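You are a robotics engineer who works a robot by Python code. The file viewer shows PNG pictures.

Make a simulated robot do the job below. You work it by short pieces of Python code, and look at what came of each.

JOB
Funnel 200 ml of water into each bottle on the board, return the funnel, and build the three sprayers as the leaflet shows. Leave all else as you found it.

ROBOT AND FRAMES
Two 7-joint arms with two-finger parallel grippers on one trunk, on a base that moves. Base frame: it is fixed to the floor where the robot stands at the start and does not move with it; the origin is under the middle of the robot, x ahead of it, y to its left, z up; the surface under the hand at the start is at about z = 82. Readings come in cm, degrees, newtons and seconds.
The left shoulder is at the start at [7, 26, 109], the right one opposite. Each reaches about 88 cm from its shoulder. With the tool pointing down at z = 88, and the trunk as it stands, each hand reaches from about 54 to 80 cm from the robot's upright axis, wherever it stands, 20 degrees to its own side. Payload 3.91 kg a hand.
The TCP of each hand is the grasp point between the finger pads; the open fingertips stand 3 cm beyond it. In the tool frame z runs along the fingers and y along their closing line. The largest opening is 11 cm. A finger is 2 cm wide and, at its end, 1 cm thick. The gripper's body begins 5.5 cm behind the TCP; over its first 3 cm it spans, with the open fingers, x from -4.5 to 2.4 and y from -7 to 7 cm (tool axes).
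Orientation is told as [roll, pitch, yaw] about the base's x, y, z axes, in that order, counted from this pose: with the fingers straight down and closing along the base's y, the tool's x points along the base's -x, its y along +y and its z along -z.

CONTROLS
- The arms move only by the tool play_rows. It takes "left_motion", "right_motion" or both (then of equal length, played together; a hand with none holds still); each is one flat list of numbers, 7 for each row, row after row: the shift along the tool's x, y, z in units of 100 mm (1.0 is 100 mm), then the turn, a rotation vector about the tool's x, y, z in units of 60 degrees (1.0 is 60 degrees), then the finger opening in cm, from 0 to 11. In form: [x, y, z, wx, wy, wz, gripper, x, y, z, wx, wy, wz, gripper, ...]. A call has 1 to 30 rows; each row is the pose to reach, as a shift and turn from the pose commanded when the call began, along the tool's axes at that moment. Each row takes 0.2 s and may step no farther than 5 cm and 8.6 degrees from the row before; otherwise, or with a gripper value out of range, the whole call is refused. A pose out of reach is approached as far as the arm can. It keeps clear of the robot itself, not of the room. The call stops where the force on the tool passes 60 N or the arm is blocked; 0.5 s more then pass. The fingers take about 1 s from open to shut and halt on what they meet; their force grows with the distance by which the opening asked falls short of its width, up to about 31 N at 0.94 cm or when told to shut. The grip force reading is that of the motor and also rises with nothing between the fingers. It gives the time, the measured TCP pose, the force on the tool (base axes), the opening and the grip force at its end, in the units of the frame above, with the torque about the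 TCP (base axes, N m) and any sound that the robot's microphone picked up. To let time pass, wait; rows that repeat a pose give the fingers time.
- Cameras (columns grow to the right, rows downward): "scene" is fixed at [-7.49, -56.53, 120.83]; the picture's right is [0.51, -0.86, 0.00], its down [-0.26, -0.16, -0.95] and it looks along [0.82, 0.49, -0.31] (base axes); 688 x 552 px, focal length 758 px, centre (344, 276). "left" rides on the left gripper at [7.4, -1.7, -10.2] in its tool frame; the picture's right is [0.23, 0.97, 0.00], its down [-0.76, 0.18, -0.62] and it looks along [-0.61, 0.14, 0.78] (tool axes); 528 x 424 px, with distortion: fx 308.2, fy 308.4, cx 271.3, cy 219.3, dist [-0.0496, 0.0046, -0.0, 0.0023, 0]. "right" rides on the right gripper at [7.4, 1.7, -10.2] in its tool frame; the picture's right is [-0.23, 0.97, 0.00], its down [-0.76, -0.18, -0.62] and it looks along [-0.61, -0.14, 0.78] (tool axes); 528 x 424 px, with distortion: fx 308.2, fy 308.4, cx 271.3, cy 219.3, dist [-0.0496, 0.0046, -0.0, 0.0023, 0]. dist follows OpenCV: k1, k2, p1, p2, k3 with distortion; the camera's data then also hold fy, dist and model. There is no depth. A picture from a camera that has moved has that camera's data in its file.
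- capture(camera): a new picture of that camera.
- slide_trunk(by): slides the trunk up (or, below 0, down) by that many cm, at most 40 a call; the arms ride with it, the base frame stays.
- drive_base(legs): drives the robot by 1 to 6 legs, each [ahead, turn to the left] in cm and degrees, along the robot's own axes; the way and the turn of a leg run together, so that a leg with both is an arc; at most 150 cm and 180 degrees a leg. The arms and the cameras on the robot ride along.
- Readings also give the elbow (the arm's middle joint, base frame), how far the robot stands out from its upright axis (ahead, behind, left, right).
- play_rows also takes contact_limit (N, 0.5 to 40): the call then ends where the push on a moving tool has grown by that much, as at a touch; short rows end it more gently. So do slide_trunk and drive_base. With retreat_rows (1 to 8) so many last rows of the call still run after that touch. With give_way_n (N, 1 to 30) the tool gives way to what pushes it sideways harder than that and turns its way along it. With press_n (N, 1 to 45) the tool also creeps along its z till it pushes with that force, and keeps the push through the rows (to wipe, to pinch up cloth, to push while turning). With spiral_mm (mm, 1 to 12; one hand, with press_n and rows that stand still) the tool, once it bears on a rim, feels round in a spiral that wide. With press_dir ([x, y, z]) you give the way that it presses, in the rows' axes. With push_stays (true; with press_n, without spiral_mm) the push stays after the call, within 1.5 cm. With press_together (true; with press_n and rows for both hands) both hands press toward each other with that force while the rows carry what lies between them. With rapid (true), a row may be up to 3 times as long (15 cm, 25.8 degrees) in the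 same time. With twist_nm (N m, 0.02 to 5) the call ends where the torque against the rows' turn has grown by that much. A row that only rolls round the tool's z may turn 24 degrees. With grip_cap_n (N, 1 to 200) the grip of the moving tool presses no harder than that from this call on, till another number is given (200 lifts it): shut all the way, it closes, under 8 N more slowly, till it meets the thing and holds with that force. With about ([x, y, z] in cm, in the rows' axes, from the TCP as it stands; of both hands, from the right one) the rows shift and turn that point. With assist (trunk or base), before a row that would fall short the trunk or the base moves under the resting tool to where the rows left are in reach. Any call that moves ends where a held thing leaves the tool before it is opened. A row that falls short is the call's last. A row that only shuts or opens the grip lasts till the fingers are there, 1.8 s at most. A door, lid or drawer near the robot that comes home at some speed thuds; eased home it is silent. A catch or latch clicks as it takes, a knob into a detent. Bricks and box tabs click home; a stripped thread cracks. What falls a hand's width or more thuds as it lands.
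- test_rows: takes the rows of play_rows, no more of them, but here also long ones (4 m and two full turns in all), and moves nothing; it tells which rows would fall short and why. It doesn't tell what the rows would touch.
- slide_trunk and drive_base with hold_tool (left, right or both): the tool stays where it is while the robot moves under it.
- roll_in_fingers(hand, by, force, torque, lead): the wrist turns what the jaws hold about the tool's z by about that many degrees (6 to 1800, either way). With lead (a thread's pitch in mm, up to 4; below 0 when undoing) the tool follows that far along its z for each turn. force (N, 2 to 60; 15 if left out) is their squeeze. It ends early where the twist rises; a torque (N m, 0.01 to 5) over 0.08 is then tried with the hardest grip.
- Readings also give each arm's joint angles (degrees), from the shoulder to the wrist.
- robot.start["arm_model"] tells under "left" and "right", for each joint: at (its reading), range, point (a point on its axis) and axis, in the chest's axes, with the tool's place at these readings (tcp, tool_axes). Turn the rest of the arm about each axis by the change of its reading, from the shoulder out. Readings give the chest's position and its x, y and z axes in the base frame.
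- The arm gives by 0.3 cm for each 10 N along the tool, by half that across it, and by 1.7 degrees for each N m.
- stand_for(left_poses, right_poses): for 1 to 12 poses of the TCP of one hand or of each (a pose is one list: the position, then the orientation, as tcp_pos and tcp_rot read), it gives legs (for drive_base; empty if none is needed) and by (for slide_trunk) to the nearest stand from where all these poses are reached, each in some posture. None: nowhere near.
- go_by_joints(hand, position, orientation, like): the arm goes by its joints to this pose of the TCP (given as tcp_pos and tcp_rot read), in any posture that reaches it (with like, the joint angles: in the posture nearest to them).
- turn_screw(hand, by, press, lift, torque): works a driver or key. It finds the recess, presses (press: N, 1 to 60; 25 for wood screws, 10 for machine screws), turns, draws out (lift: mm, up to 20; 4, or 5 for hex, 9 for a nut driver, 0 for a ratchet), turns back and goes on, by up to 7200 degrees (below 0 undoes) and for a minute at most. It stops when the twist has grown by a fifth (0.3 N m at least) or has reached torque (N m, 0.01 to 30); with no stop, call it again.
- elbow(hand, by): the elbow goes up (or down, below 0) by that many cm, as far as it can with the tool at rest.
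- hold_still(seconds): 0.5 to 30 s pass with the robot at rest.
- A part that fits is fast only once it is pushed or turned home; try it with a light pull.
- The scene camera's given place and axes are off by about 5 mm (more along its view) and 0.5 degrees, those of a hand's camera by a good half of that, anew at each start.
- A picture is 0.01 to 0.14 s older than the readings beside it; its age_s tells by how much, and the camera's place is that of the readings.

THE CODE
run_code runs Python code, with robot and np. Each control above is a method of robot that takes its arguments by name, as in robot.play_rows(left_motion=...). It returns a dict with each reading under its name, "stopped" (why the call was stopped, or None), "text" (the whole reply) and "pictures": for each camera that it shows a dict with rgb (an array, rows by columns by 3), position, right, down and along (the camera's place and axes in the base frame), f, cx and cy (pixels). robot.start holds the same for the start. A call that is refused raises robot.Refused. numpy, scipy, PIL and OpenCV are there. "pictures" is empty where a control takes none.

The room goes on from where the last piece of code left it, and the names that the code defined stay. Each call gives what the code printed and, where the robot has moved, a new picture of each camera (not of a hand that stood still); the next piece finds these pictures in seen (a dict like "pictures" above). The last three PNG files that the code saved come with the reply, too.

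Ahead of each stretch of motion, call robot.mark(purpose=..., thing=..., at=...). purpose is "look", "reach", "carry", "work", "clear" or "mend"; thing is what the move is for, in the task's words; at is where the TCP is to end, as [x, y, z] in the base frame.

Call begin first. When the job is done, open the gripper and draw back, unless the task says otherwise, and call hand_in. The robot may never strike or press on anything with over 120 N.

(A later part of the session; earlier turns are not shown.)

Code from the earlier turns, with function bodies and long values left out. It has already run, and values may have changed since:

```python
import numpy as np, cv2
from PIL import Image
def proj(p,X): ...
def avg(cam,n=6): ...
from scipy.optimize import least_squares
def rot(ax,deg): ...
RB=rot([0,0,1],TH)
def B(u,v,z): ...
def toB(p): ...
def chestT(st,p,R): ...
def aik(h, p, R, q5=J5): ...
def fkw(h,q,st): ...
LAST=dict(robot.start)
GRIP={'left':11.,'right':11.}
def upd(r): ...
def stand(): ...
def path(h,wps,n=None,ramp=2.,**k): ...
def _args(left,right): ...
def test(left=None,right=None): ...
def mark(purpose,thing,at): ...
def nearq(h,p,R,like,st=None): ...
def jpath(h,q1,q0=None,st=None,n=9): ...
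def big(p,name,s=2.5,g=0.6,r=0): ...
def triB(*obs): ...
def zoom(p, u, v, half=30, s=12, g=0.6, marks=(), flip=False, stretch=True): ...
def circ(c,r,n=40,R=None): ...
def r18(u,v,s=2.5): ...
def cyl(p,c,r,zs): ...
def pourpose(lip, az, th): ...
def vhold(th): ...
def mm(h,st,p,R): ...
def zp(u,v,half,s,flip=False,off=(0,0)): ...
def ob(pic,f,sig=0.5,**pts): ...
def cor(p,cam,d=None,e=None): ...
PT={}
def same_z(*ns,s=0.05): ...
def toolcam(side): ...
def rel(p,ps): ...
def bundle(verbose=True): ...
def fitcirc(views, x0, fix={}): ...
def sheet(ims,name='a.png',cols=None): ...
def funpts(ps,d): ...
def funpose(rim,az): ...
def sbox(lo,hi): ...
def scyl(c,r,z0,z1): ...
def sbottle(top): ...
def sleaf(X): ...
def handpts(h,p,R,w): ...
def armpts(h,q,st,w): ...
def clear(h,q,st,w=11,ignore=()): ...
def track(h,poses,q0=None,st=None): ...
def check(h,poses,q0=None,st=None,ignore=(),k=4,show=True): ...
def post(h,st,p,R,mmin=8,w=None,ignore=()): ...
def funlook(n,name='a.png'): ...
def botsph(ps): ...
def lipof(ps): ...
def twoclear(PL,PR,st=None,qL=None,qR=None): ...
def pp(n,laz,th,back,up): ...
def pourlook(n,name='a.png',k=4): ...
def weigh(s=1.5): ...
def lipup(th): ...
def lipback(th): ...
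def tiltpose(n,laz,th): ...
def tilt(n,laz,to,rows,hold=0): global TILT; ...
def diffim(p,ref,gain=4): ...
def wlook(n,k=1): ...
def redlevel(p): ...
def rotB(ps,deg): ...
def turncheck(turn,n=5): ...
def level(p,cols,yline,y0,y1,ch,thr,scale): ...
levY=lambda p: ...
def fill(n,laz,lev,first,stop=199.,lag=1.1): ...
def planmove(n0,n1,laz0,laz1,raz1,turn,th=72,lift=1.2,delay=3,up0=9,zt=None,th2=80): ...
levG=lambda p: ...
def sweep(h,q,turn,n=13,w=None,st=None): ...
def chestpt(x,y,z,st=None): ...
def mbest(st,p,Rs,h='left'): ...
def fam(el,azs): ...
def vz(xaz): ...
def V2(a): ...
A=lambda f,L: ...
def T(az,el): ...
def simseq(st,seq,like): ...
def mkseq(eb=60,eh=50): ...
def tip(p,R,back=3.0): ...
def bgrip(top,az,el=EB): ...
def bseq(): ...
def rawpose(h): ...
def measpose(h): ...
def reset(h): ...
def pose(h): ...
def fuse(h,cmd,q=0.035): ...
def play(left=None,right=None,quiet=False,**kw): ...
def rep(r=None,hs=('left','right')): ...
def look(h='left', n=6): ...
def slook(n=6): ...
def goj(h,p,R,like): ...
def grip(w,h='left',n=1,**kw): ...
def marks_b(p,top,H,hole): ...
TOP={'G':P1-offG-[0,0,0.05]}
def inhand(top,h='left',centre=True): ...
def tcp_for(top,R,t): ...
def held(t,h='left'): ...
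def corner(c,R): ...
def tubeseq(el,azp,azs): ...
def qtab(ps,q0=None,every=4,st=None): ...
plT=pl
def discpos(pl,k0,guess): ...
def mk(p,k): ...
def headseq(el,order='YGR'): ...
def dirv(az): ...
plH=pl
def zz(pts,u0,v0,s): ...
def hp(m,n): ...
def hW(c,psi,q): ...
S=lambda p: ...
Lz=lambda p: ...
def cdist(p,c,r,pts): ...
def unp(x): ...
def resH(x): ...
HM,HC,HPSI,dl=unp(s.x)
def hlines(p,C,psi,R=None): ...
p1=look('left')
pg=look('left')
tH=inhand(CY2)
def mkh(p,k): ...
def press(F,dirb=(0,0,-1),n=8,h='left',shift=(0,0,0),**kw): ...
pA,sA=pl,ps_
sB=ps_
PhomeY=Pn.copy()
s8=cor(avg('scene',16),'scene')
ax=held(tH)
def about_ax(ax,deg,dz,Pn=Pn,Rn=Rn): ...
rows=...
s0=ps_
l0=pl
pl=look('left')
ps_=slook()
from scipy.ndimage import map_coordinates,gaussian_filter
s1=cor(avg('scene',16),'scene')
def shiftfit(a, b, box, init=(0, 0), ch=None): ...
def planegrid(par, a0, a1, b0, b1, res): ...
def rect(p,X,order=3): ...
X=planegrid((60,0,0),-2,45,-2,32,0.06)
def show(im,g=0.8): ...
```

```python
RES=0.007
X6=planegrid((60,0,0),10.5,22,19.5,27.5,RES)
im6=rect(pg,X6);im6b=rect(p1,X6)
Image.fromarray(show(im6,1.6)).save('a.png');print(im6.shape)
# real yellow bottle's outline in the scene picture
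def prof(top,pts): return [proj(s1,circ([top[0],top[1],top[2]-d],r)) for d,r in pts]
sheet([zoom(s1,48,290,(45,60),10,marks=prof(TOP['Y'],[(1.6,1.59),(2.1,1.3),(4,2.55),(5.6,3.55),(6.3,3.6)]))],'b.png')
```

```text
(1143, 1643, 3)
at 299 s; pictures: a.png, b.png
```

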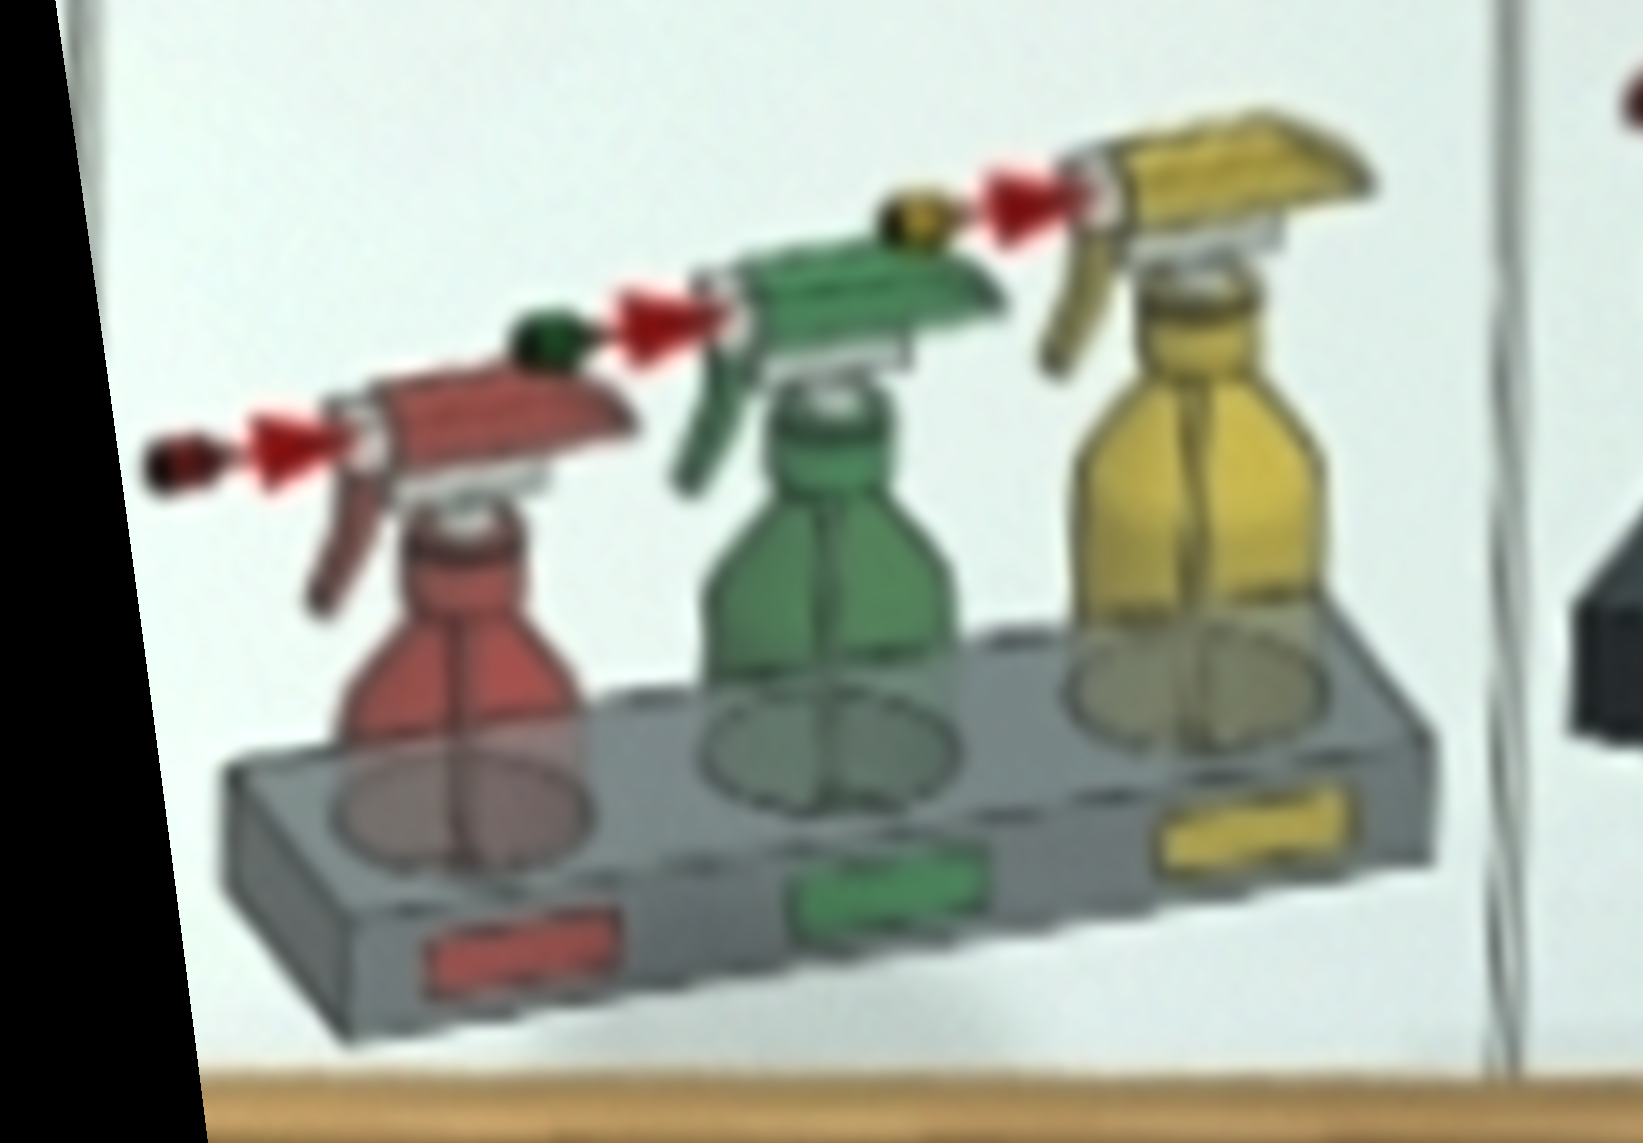

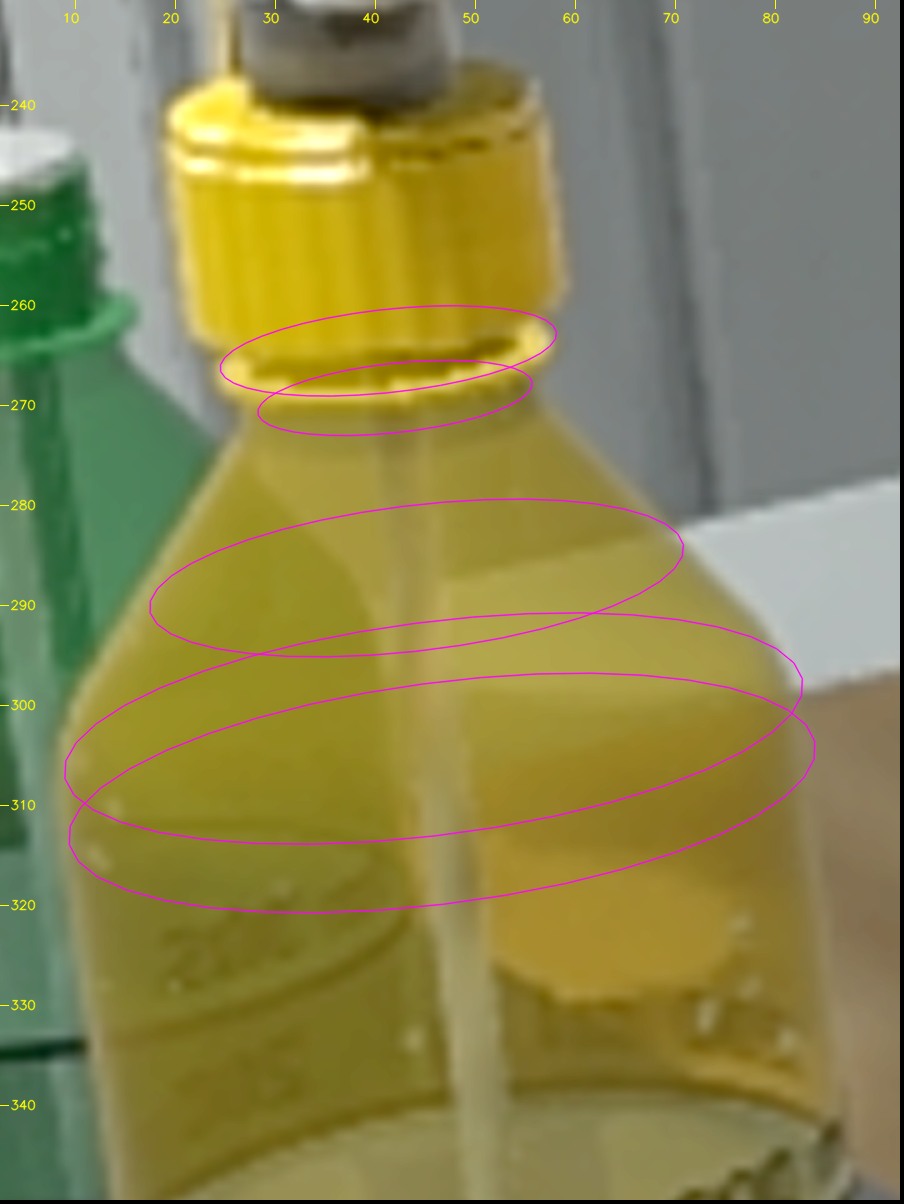

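```python
Pc=toB(pose('left')[0]);Rc_=pose('left')[1]
rows=[about_ax(ax,-12-d,-0.95) for d in (3,9,15,21,27,33,38,40,40)]
check('left',rows,k=6,ignore=('headY',));t=test(left=rows)
```

```text
check left 9 rows margin 16 jump 6 end q [  87.   57. -110.   95.  -68.   35.    2.] elbow [ 31.  41. 138.] | finger/nubY 1.0@7, finger/botY 2.5@7, cam/nubG 7.8@0, body/nubG 9.0@5, body/nubY 9.0@0, cam/botG 9.3@0
test(9 rows): every row is in reach
at 299 s; pictures: scene
```

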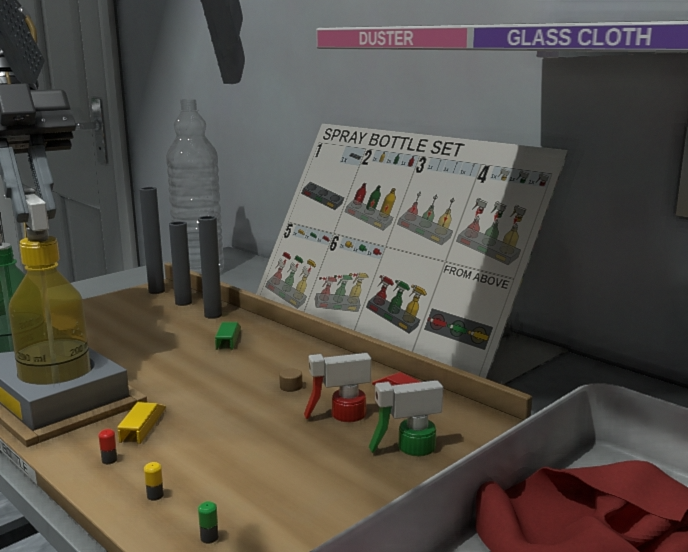

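```python
mark('work','yellow head',toB(rows[-1][0]))
r=play(left=rows,twist_nm=0.3)
s2=cor(avg('scene',16),'scene');pl=look('left')
for nm,b,ini in (('turned12',s1,(0,0)),('turned52',s2,(0,0))):
    print(nm,'collar top',shiftfit(sB,b,(28,240,46,251),ini),'collar low',shiftfit(sB,b,(20,257,36,266),ini),'flange',shiftfit(sB,b,(24,267,58,273),ini),'label',shiftfit(sB,b,(18,350,50,368),ini))
sheet([zoom(s1,40,252,(24,24),14),zoom(s2,40,252,(24,24),14),zoom(s2,50,300,(45,75),6)],'a.png')
```

```text
meas-cmd [-0.1   0.02  0.52]
t 301.5 stopped: None
  left P [ 36.7   17.81 106.42] z [-0.48 -0.38 -0.79] F [-1.1  1.9  7.4] T [0.08 0.03 0.05] w 1.39 30.7 q [  88.   57. -110.   96.  -67.   35.    2.]
  stand [-12.39  -5.16 139.9 ] hd -14.9
turned12 collar top (array([-0.95, -0.13]), 14.6) collar low (array([-0.84, -0.33]), 3.2) flange (array([-0.87, -0.21]), 6.1) label (array([-1.14, -0.23]), 3.3)
turned52 collar top (array([-0.52,  0.13]), 26.8) collar low (array([ 0.41, -0.47]), 4.0) flange (array([ 0.54, -0.66]), 6.4) label (array([-0.6 , -0.89]), 7.3)
a.png offsets [(0, 0), (676, 0), (1352, 0)]
at 302 s; pictures: scene, left, a.png
```

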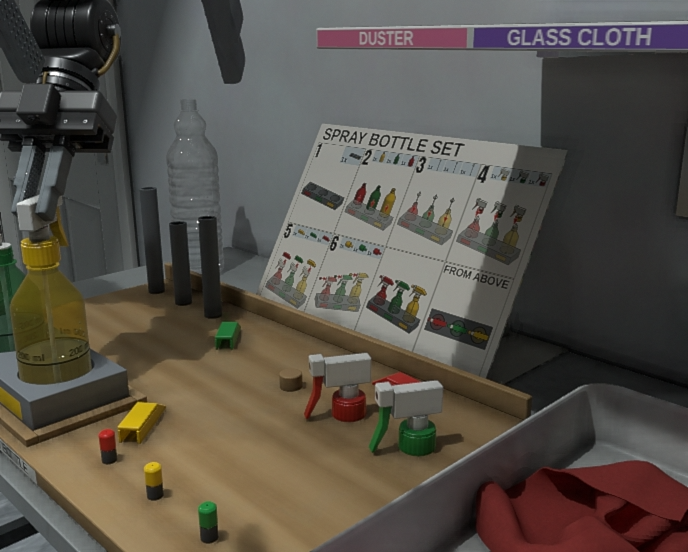

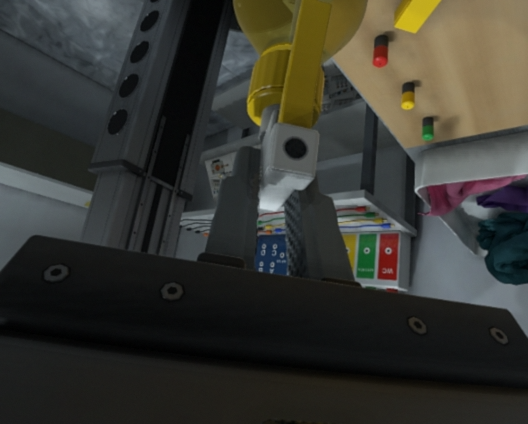

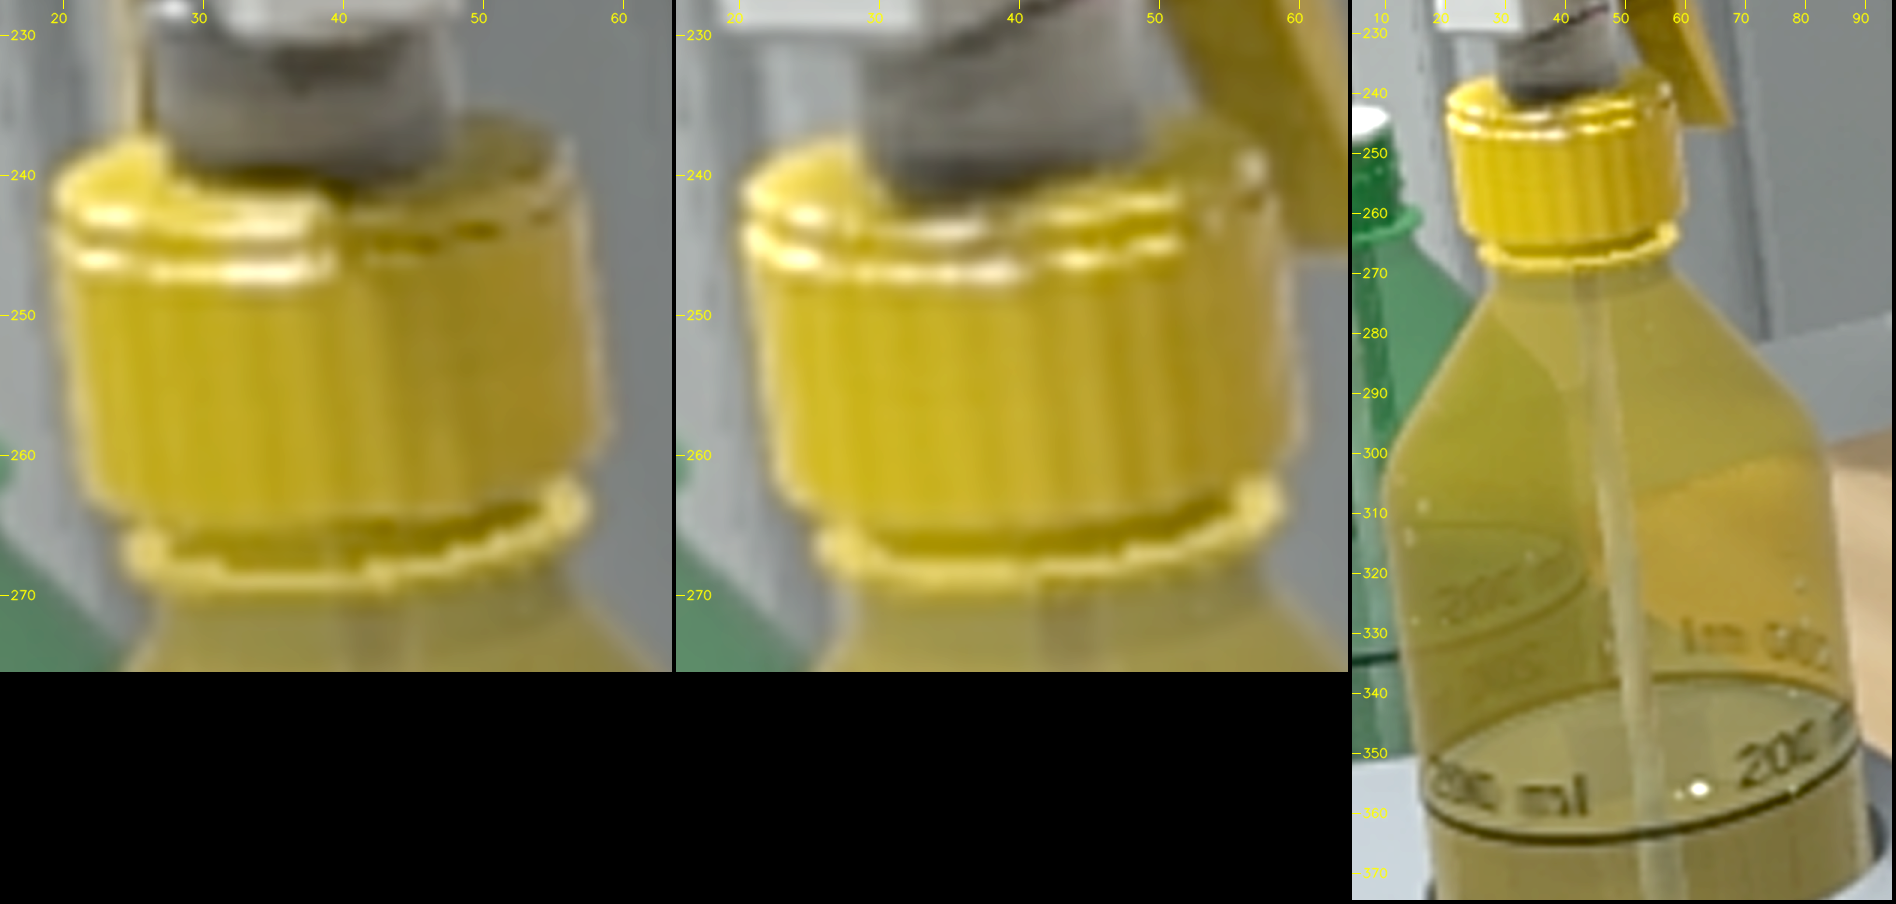

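```python
l2=look('left',16)
def colprof(p,x0,x1,y0,y1):
    a=p['rgb'].astype(float)[y0:y1,x0:x1].mean(1);return a
import numpy as np
for nm,p in (('20N',pA),('hang',l0),('turn52',l2)):
    a=colprof(p,281,287,36,56);print(nm,np.round(a[:,0]).astype(int),np.round(a[:,2]).astype(int))
sheet([zoom(p,275,58,(28,30),11) for p in (pA,l0,l2)],'a.png')
```

```text
20N [111 119 135 143 141 134 119 118 141 149 146 144 142 132 106  99  99  99  99  98] [11 12 19 21 18 15  4  1 16 18 16 17 22 22 10 11 14 14 13 13]
hang [141 139 136 132 127 118 111 121 144 145 142 141 138 121 106 102 102 102 101 101] [18 16 16 17 18 12  6  8 22 20 19 22 25 18 10 12 14 14 14 14]
turn52 [ 76  72  72  72  74  77  84  93 111 128 124 122 120 107  85  80  80  79  79  78] [34 32 32 33 32 27 20 12 15 26 24 25 29 23  9  8 10 10 10 10]
a.png offsets [(0, 0), (620, 0), (1240, 0)]
at 302 s; pictures: a.png
```

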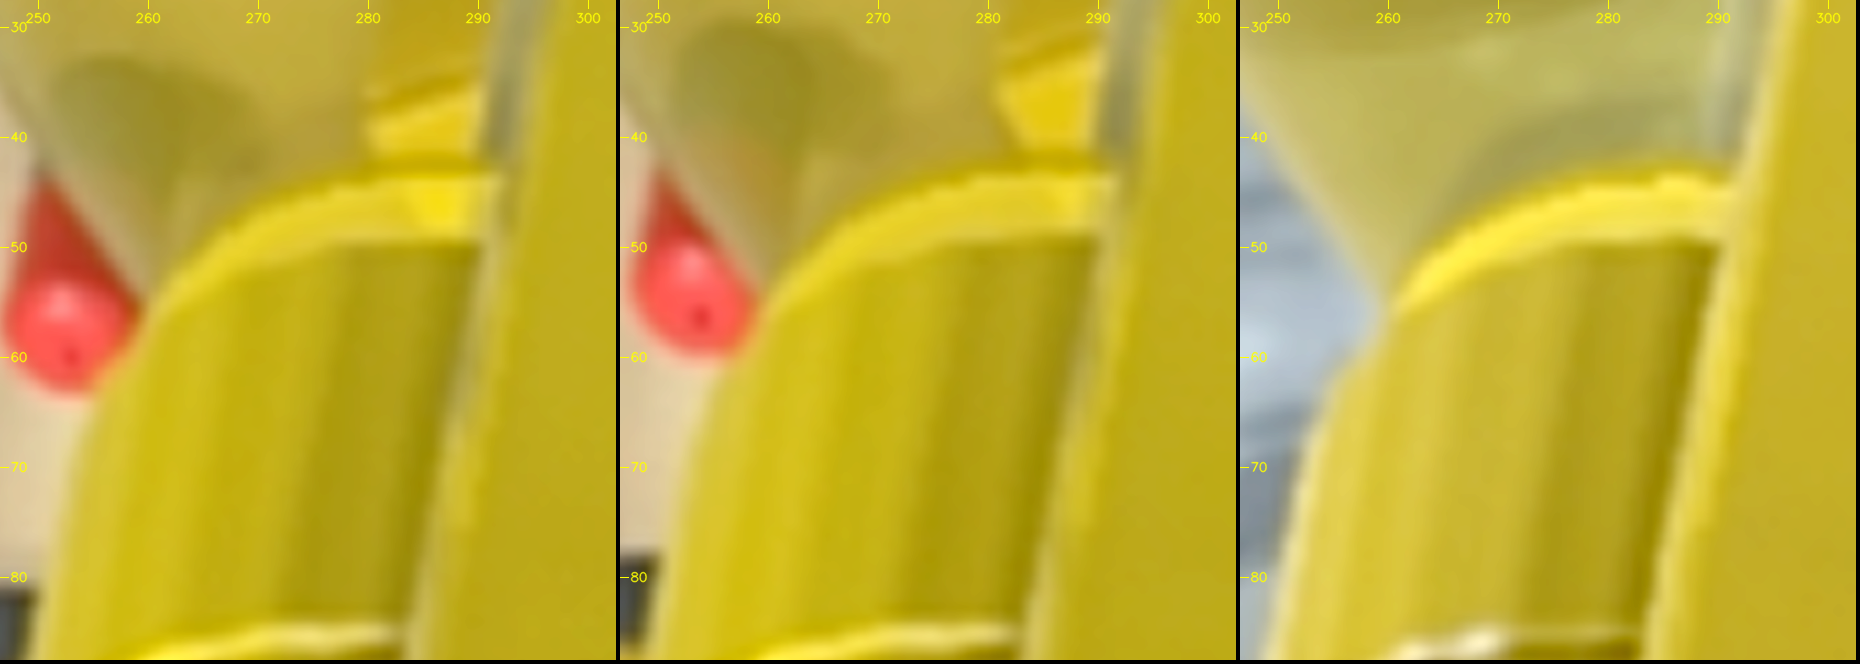

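```python
def arcprof(p,c,r,zs,az0=215,az1=285,ch=None):
    t=np.radians(np.linspace(az0,az1,40));im=p['rgb'].astype(float).mean(2) if ch is None else p['rgb'].astype(float)[...,ch];out=[]
    for z in zs:
        X=np.array([B(c[0]+r*np.cos(a),c[1]+r*np.sin(a),z) for a in t]);px=proj(p,X);out.append(map_coordinates(im,[px[:,1],px[:,0]],order=3).mean())
    return np.array(out)
zs=np.arange(98.8,102.9,0.01)
from scipy.signal import find_peaks
import PIL.ImageDraw as ID
img=Image.new('RGB',(1300,700),'white');dr=ID.Draw(img)
for (nm,p,dx),col in zip((('20N',sA,-0.5),('33N',sB,0),('hang',s0,-1.3),('t12',s1,-0.87),('t52',s2,0.5)),('black','gray','green','blue','red')):
    cc=np.array([35.74,17.2])+dx/10.7*np.array([0.9,-0.43])
    a=arcprof(p,cc,1.7,zs);pk,_=find_peaks(a,prominence=3)
    g=np.gradient(a);e=[zs[i] for i in find_peaks(g,prominence=0.3)[0]]
    f=zs[pk[0]]
    print(nm,'flange %.2f'%f,'peaks',np.round(zs[pk]-f,2),'rises',np.round(np.array(e)-f,2),'falls',np.round(zs[find_peaks(-g,prominence=0.3)[0]]-f,2))
    dr.line([(100+(z-f)*300,690-v*2.6) for z,v in zip(zs,a)],fill=col)
img.save('a.png')
```

```text
20N flange 99.39 peaks [0.   0.48 2.27 2.58] rises [-0.06  0.37  2.2   2.51  2.74  3.09] falls [0.08 2.02 2.34 2.65 2.83]
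33N flange 99.39 peaks [0.   0.49 2.27 2.58] rises [-0.07  0.38  1.87  2.2   2.51  2.74  3.09] falls [0.07 0.54 2.02 2.33 2.65 2.82]
hang flange 99.88 peaks [0.   0.5  2.28 2.6 ] rises [-0.08  0.4   1.66  2.21  2.52  2.75] falls [-0.67  0.08  0.55  2.03  2.35  2.66  2.84]
t12 flange 99.42 peaks [0.   0.5  2.25 2.57] rises [-0.07  0.36  2.18  2.5   2.69  3.06] falls [0.07 2.   2.32 2.63 2.8 ]
t52 flange 99.45 peaks [0.   0.45 2.2  2.51] rises [-0.08  0.31  2.14  2.45  3.03] falls [0.08 1.97 2.27 2.58]
at 302 s; pictures: a.png
```

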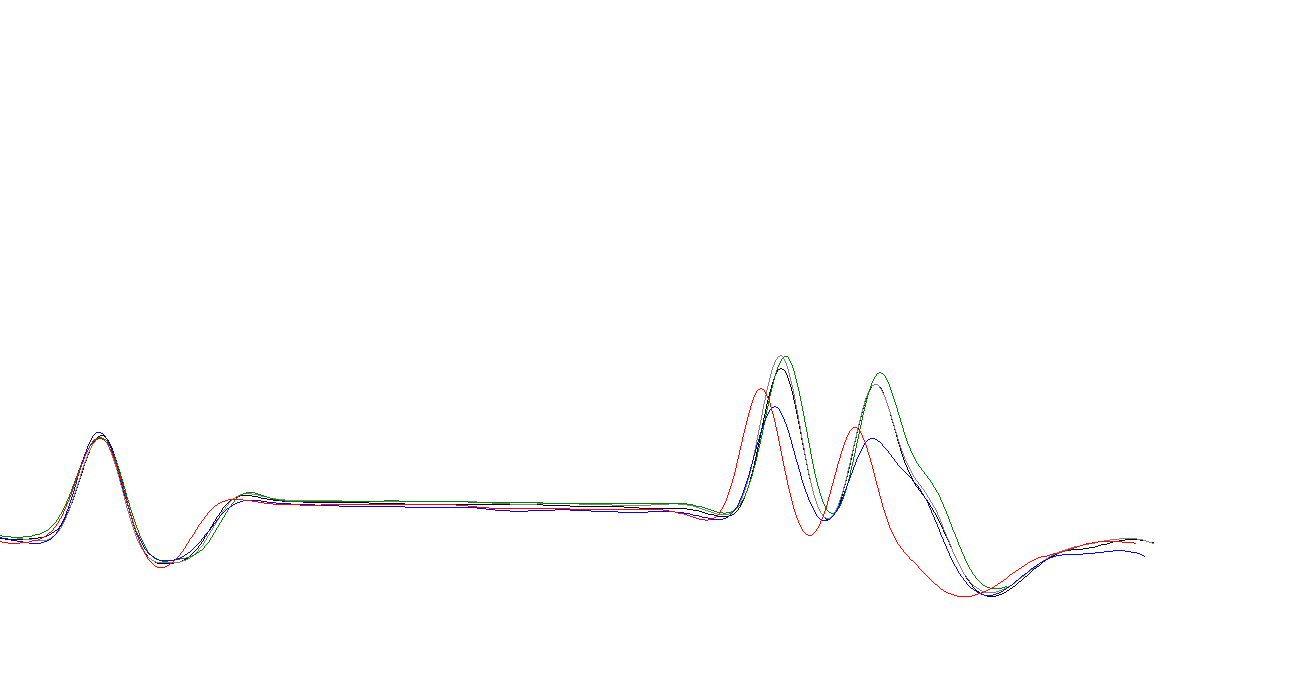

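```python
st=stand()
for k in 'YGR':
    p=TOP[k]+[0,0,-1.3+4.6+3]
    for ca in (38,128):
        Q,mg=aik('left',*chestT(st,B(*p),vz(ca)))
        i=np.argsort(-mg)[:1];print(k,ca,len(Q),[(Q[j].round().tolist(),round(mg[j]),toB(fkw('left',Q[j],st)[2][3]).round().tolist()) for j in i])
```

```text
Y 38 162 [([103.0, 50.0, -125.0, 125.0, -65.0, -7.0, 34.0], 19, [33.0, 38.0, 144.0])]
Y 128 162 [([103.0, 50.0, -125.0, 125.0, -65.0, -7.0, 124.0], 19, [33.0, 38.0, 144.0])]
G 38 273 [([102.0, -1.0, 126.0, 120.0, 54.0, -6.0, 30.0], 21, [38.0, 10.0, 146.0])]
G 128 273 [([102.0, -1.0, 126.0, 120.0, 54.0, -6.0, 120.0], 21, [38.0, 10.0, 146.0])]
R 38 340 [([97.0, 15.0, 120.0, 108.0, 58.0, -3.0, 23.0], 26, [39.0, 21.0, 143.0])]
R 128 340 [([97.0, 15.0, 120.0, 108.0, 58.0, -3.0, 113.0], 26, [39.0, 21.0, 143.0])]
at 302 s; pictures: none, as the robot has not moved
```

```python
rowsF=[about_ax(ax,-52-d,-0.95-d/360*0.48) for d in (3,9,15,21,27,33,39,45,50,53,53)]
qF=check('left',rowsF,k=6,ignore=('headY',));t=test(left=rowsF)
axY=np.array([35.8,17.2])
psiF=90-105
RV=vz(psiF+180)
st0=(rowsF[-1][0],rowsF[-1][1]);Pe=toB(st0[0])
GRIP['left']=4.5
ps=path('left',[(Pe+[0.3,0,2.5],st0[1],4.5),([axY[0],axY[1],110.6],vz(psiF+60),4.5),([axY[0],axY[1],110.6],vz(psiF+150),4.5),([axY[0],axY[1],110.2],RV,4.5),([axY[0],axY[1],107.1],RV,4.5)],start=st0,w=8,v=2,blend=0.5)
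GRIP['left']=0.
check('left',ps,q0=qF,k=6,ignore=('headY',));qtab(ps,q0=qF,every=3)
```

```text
check left 11 rows margin 11 jump 5 end q [  99.   30. -136.   89.  -73.   40.  -41.] elbow [ 38.  26. 143.] | finger/nubY 0.9@9, finger/botY 2.5@9, body/nubY 9.0@9, body/nubG 9.0@0, finger/botG 9.5@6, body/botY 9.6@9
test(11 rows): every row is in reach
 check left 29 rows margin 10 jump 10 end q [ 103.   50. -125.  125.  -65.   -7.  160.] elbow [ 33.  38. 144.] | finger/nubY 2.2@0, finger/botY 3.0@0, finger/botG 8.4@28, finger/nubG 8.5@28, body/nubY 9.4@0, body/botY 10.0@0
    0 [ 37.  17. 107.] [ 100.   30. -136.   89.  -73.   40.  -41.]
    3 [ 37.  17. 109.] [ 105.   37. -133.   99.  -70.   34.  -22.]
    6 [ 36.  17. 110.] [ 107.   46. -128.  112.  -66.   19.    5.]
    9 [ 36.  17. 110.] [ 109.   50. -126.  123.  -66.    3.   32.]
    12 [ 36.  17. 111.] [ 110.   50. -126.  127.  -66.   -2.   58.]
    15 [ 36.  17. 111.] [ 110.   50. -126.  127.  -66.   -2.   81.]
    18 [ 36.  17. 111.] [ 110.   50. -126.  127.  -66.   -2.  104.]
    21 [ 36.  17. 111.] [ 110.   50. -126.  127.  -66.   -2.  128.]
    24 [ 36.  17. 110.] [ 109.   50. -126.  127.  -66.   -3.  151.]
    27 [ 36.  17. 108.] [ 104.   50. -125.  125.  -65.   -6.  161.]
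at 302 s; pictures: scene
```

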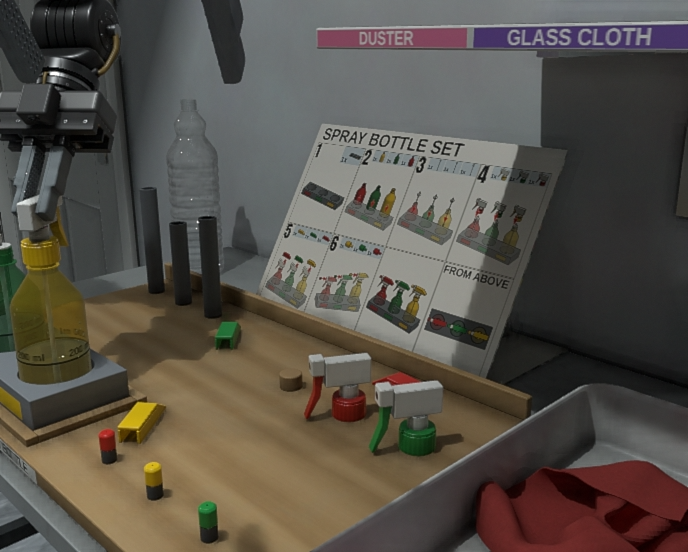

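```python
mark('work','yellow head',toB(rowsF[-1][0]))
r=play(left=rowsF,twist_nm=0.3)
s3=cor(avg('scene',12),'scene')
def gap(p,dx=0,c0=(35.74,17.2),z0=98.8,az=(215,285)):
    zs=np.arange(z0,z0+4.1,0.01);cc=np.array(c0)+dx/10.7*np.array([0.9,-0.43]);a=arcprof(p,cc,1.7,zs,*az);pk,_=find_peaks(a,prominence=3);f=zs[pk[0]];return round(f,2),np.round(zs[pk]-f,2)
print(gap(s3,0.5), shiftfit(sB,s3,(18,350,50,368)))
if not r['stopped']:
    Pe=toB(pose('left')[0]);Re=pose('left')[1]
    mark('reach','yellow head',[axY[0],axY[1],107.1])
    r=play(left=[(B(*(Pe+[0,0,0.4])),Re,0.),(B(*(Pe+[0,0,0.4])),Re,4.5)],quiet=True);reset('left')
    s4=slook()
    ps=path('left',[(Pe+[0.3,0,3.0],Re,4.5),([axY[0],axY[1],110.8],vz(psiF+60),4.5),([axY[0],axY[1],110.8],vz(psiF+150),4.5),([axY[0],axY[1],110.4],RV,4.5),([axY[0],axY[1],107.6],RV,4.5)],w=8,v=2,blend=0.5)
    t=test(left=ps)
    if 'every row' in t['text']: r=play(left=ps)
pl=look('left');ps_=slook()
sheet([zoom(pl,270,170,(110,110),5),zoom(ps_,45,235,(45,55),9)],'a.png')
```

```text
meas-cmd [ 0.08 -0.04  0.5 ]
t 303.8 stopped: None
  left P [ 36.9   16.84 106.35] z [-0.6   0.16 -0.79] F [ 0.2  2.2 11.8] T [-0.04  0.05  0.01] w 1.39 30.9 q [  97.   31. -132.   88.  -78.   38.  -43.]
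  stand [-12.36  -5.21 140.09] hd -14.9
(np.float64(99.4), array([0.  , 0.43, 2.18, 2.51])) (array([ 1.41, -0.84]), 8.8)
test(29 rows): every row is in reach
  meas-cmd [-0.01 -0.01 -0.08]
t 310.9 stopped: None
  left P [ 35.8   17.19 107.55] z [ 0. -0. -1.] F [-0.1  0.1 -0.4] T [-0.04 -0.    0.03] w 4.49 0.0 q [ 100.   52. -119.  125.  -68.   -7.  160.]
  stand [-12.24  -5.01 140.28] hd -14.9
a.png offsets [(0, 0), (1104, 0)]
at 311 s; pictures: scene, left, a.png
```

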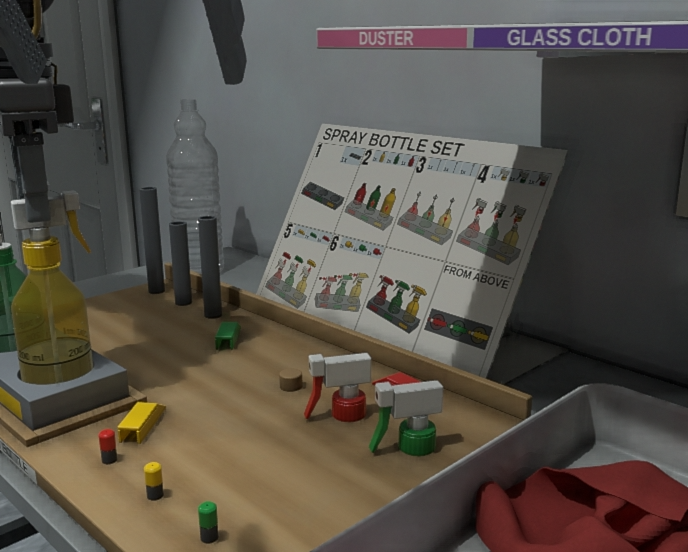

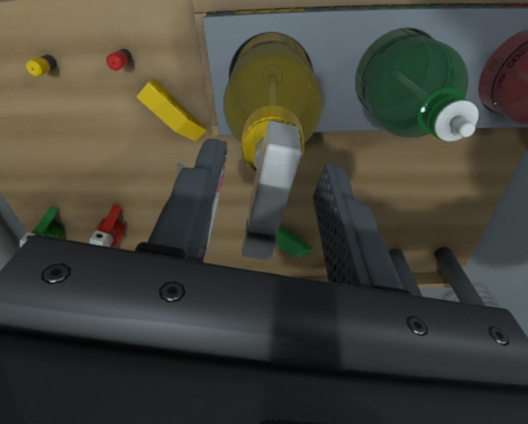

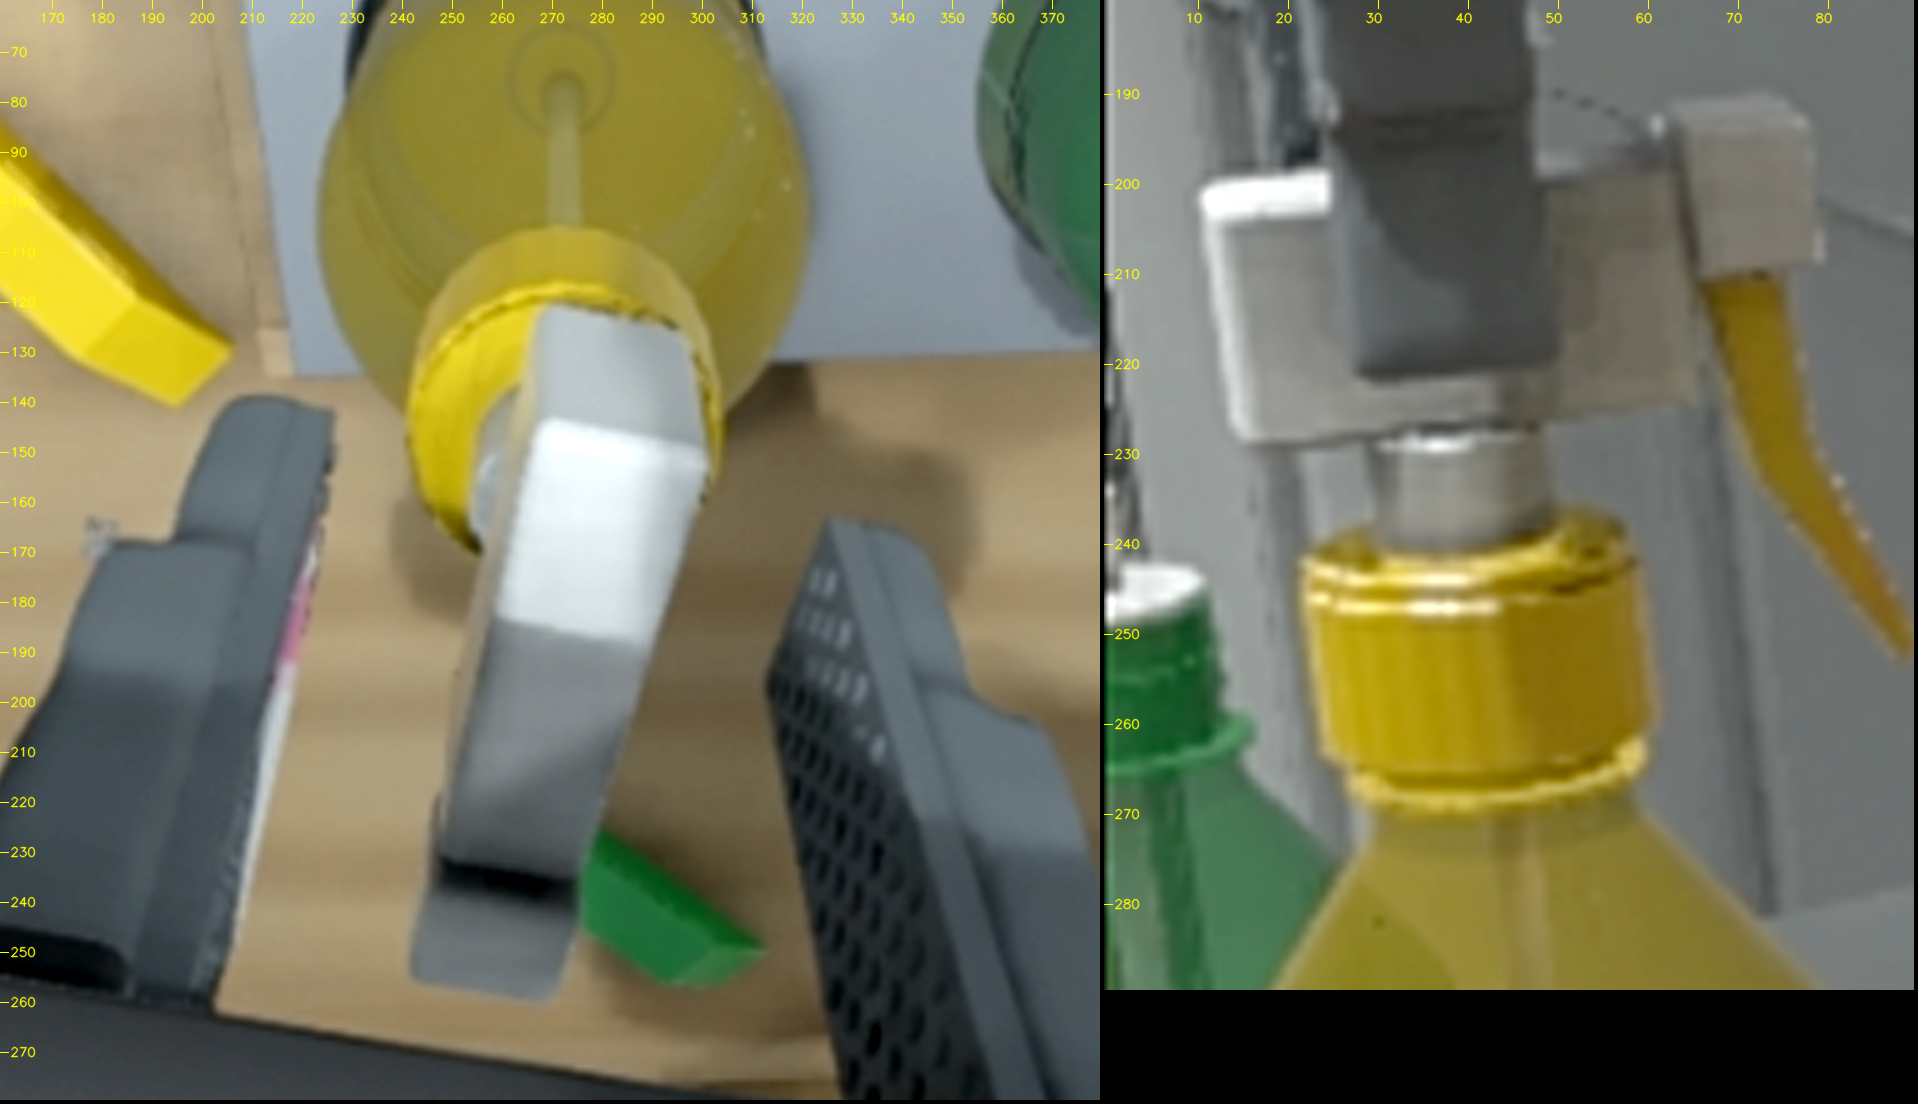

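```python
s5=cor(avg('scene',16),'scene')
def edgex(p,y,x0,x1,sign):
    a=p['rgb'].astype(float);b=(a[y-2:y+3,:,0]-a[y-2:y+3,:,2]).mean(0);xs=np.arange(x0,x1,0.05);v=map_coordinates(b,[xs],order=3);g=np.gradient(v)*sign;return xs[np.argmax(g)]
for nm,p in (('20N',sA),('33N',sB),('hang',s0),('t12',s1),('t52',s2),('t105',s3),('free',s4),('now',s5)):
    xl,xr=edgex(p,257,16,30,1),edgex(p,255,54,66,-1);dx=(xl+xr)/2-40.3
    out=[]
    for az in ((185,215),(230,260),(275,305)):
        zs=np.arange(99.0,102.9,0.01);cc=np.array([35.74,17.2])+dx/10.7*np.array([0.9,-0.43])
        a=arcprof(p,cc,1.55,zs,*az);b=arcprof(p,cc,1.75,zs,*az)
        lo=(zs>99.15)&(zs<100.05 if nm=='hang' else zs<99.62);f=zs[lo][np.argmax(a[lo])]
        hi=(zs>f+2.0)&(zs<f+2.42);out.append('%.2f/%.2f'%(f,zs[hi][np.argmax(b[hi])]-f))
    print(nm,'dx %.1f'%dx,out)
sheet([zoom(p,45,356,(38,16),8) for p in (sB,s1,s2,s3,s5)],'a.png',3)
```

```text
20N dx -0.4 ['99.38/2.31', '99.34/2.33', '99.35/2.21']
33N dx 0.1 ['99.36/2.32', '99.34/2.33', '99.35/2.00']
hang dx -1.0 ['99.88/2.32', '99.84/2.33', '99.83/2.19']
t12 dx -0.7 ['99.41/2.30', '99.37/2.31', '99.39/2.17']
t52 dx 0.6 ['99.44/2.27', '99.41/2.25', '99.39/2.27']
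t105 dx 2.1 ['99.41/2.21', '99.36/2.24', '99.38/2.21']
free dx 1.6 ['99.44/2.21', '99.40/2.25', '99.40/2.25']
now dx 1.6 ['99.44/2.21', '99.40/2.25', '99.40/2.09']
a.png offsets [(0, 0), (612, 0), (1224, 0), (0, 260), (612, 260)]
at 311 s; pictures: a.png
```

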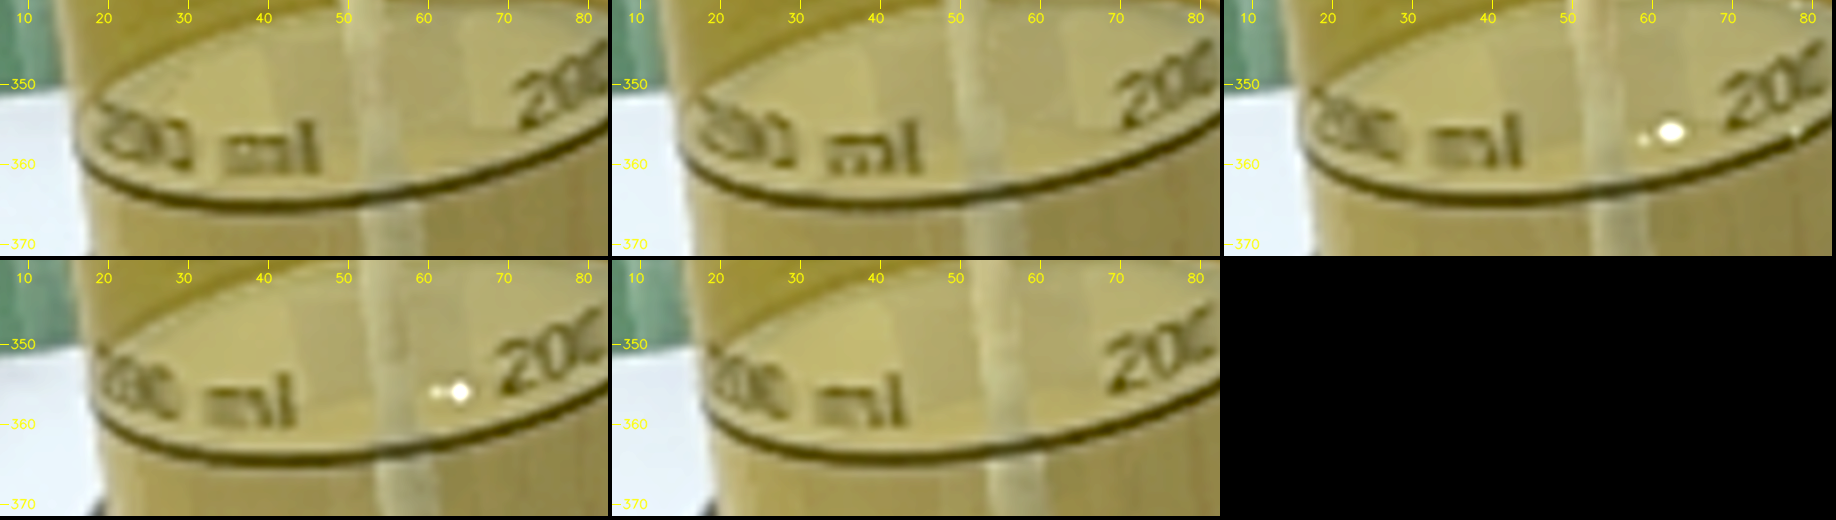

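```python
def fithead(p,pts,C0,psi0,zfix=None):
    def f(x):
        r=[]
        for n,px in pts.items(): r+=list(proj(p,hW(x[:3],x[3],hp(HM,n)))-px)
        if zfix is not None: r.append((x[2]-zfix)/0.1)
        return r
    s=least_squares(f,np.r_[C0,psi0]);return s.x[:3],s.x[3],np.round(s.fun,1)
Lz=lambda p:zz(p,160,60,5)
C,psi,e=fithead(pl,dict(TBf=Lz((533,418)),TBn=Lz((712,450)),BBf=Lz((535,298)),BBn=Lz((680,318)),bTFf=Lz((406,980)),bTFn=Lz((555,1005))),[35.8,17.2,99.7],-15,99.75)
print(C,psi,e)
sheet([zoom(pl,270,180,(70,90),6,marks=hlines(pl,C,psi))],'a.png')
```

```text
[35.95 17.23 99.78] -14.18681823707795 [-1.  -0.8 -0.3  0.1 -0.6 -0.6  1.7  1.9  0.4  0.  -0.  -0.6  0.3]
at 311 s; pictures: a.png
```

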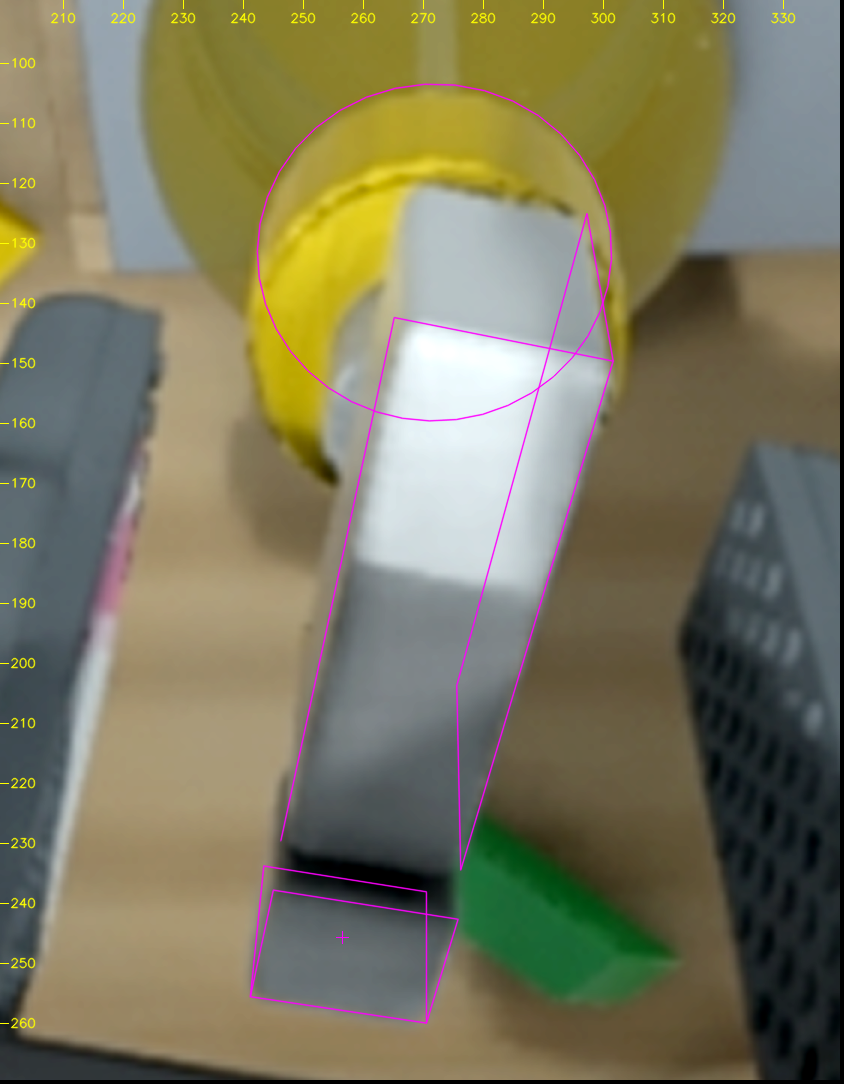

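```python
def spin(deg,step=14,h='left',hold=1,**kw):
    n=int(np.ceil(abs(deg)/step))+1;t=np.linspace(0,1,n+1)[1:];w=np.minimum(1,np.minimum(np.arange(1,n+1),np.arange(n,0,-1))/2.);a=np.cumsum(w)/w.sum()*deg
    rows=[]
    for x in list(a)+[deg]*hold: rows+=[0,0,0,0,0,float(x)/60,GRIP[h]]
    r=robot.play_rows(**{h+'_motion':rows},**kw);upd(r);reset(h);rep(r,(h,));print('  cam az %.1f'%camaz(h),[l for l in r['text'].split('\n') if 'allow' in l and h in l]);return r
def camaz(h='left'):
    x=RB.T@pose(h)[1][:,0];return np.degrees(np.arctan2(x[1],x[0]))
RV=vz(psi+180);g=np.array([35.97,17.23,106.85])
r=play(left=[(B(*(g+[0,0,0.3])),RV,3.4),(B(*g),RV,2.6),(B(*g),RV,0.)]);print(camaz())
mark('work','yellow head',g-[0,0,0.25])
if 1.2<LAST['left_width']<1.6:
    r=spin(psi+270,press_n=10,twist_nm=0.2)
s6=cor(avg('scene',16),'scene');pl=look('left')
def gap3(p,c0=(35.74,17.2),zf=99.38,y=(257,255)):
    xl,xr=edgex(p,y[0],16,30,1),edgex(p,y[1],54,66,-1);dx=(xl+xr)/2-40.3;out=[]
    for az in ((185,215),(230,260),(275,305)):
        zs=np.arange(99.0,102.9,0.01);cc=np.array(c0)+dx/10.7*np.array([0.9,-0.43]);a=arcprof(p,cc,1.55,zs,*az);b=arcprof(p,cc,1.75,zs,*az)
        lo=(zs>99.15)&(zs<99.55);f=zs[lo][np.argmax(a[lo])];hi=(zs>f+1.7)&(zs<f+2.7);pk=find_peaks(b[hi],prominence=2)[0];out.append('%.2f/%s'%(f,np.round(zs[hi][pk]-f,2)))
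    return round(dx,1),out
print(gap3(s5),gap3(s6))
sheet([zoom(s5,40,252,(24,24),14),zoom(s6,40,252,(24,24),14),zoom(s6,50,300,(45,75),6)],'a.png')
```

```text
meas-cmd [ 0.01  0.1  -0.11]
t 312.1 stopped: None
  left P [ 35.97  17.28 106.8 ] z [ 0. -0. -1.] F [ 0.1 -0.5  0. ] T [-0.03  0.07 -0.01] w 1.38 31.1 q [  99.   52. -120.  124.  -68.   -8.  160.]
  stand [-12.22  -5.01 140.28] hd -14.9
165.7337590185112
t 316.5 stopped: None
  left P [ 35.82  17.17 106.61] z [-0. -0. -1.] F [-1.6 -2.6  9.5] T [-0.07  0.13  0.07] w 1.38 31.3 q [  96.   52. -116.  124.  -70.   -8.  -96.]
  stand [-12.44  -5.18 140.16] hd -14.9
  cam az -89.6 ["left joints allow a turn about the tool's z of: [70.0, -270.0]"]
(np.float64(1.6), ['99.44/[2.21 2.53]', '99.40/[2.25 2.57]', '99.40/[2.09]']) (np.float64(0.1), ['99.37/[2.08 2.38]', '99.40/[2.04 2.36]', '99.38/[1.91 2.23]'])
a.png offsets [(0, 0), (676, 0), (1352, 0)]
at 317 s; pictures: scene, left, a.png
```

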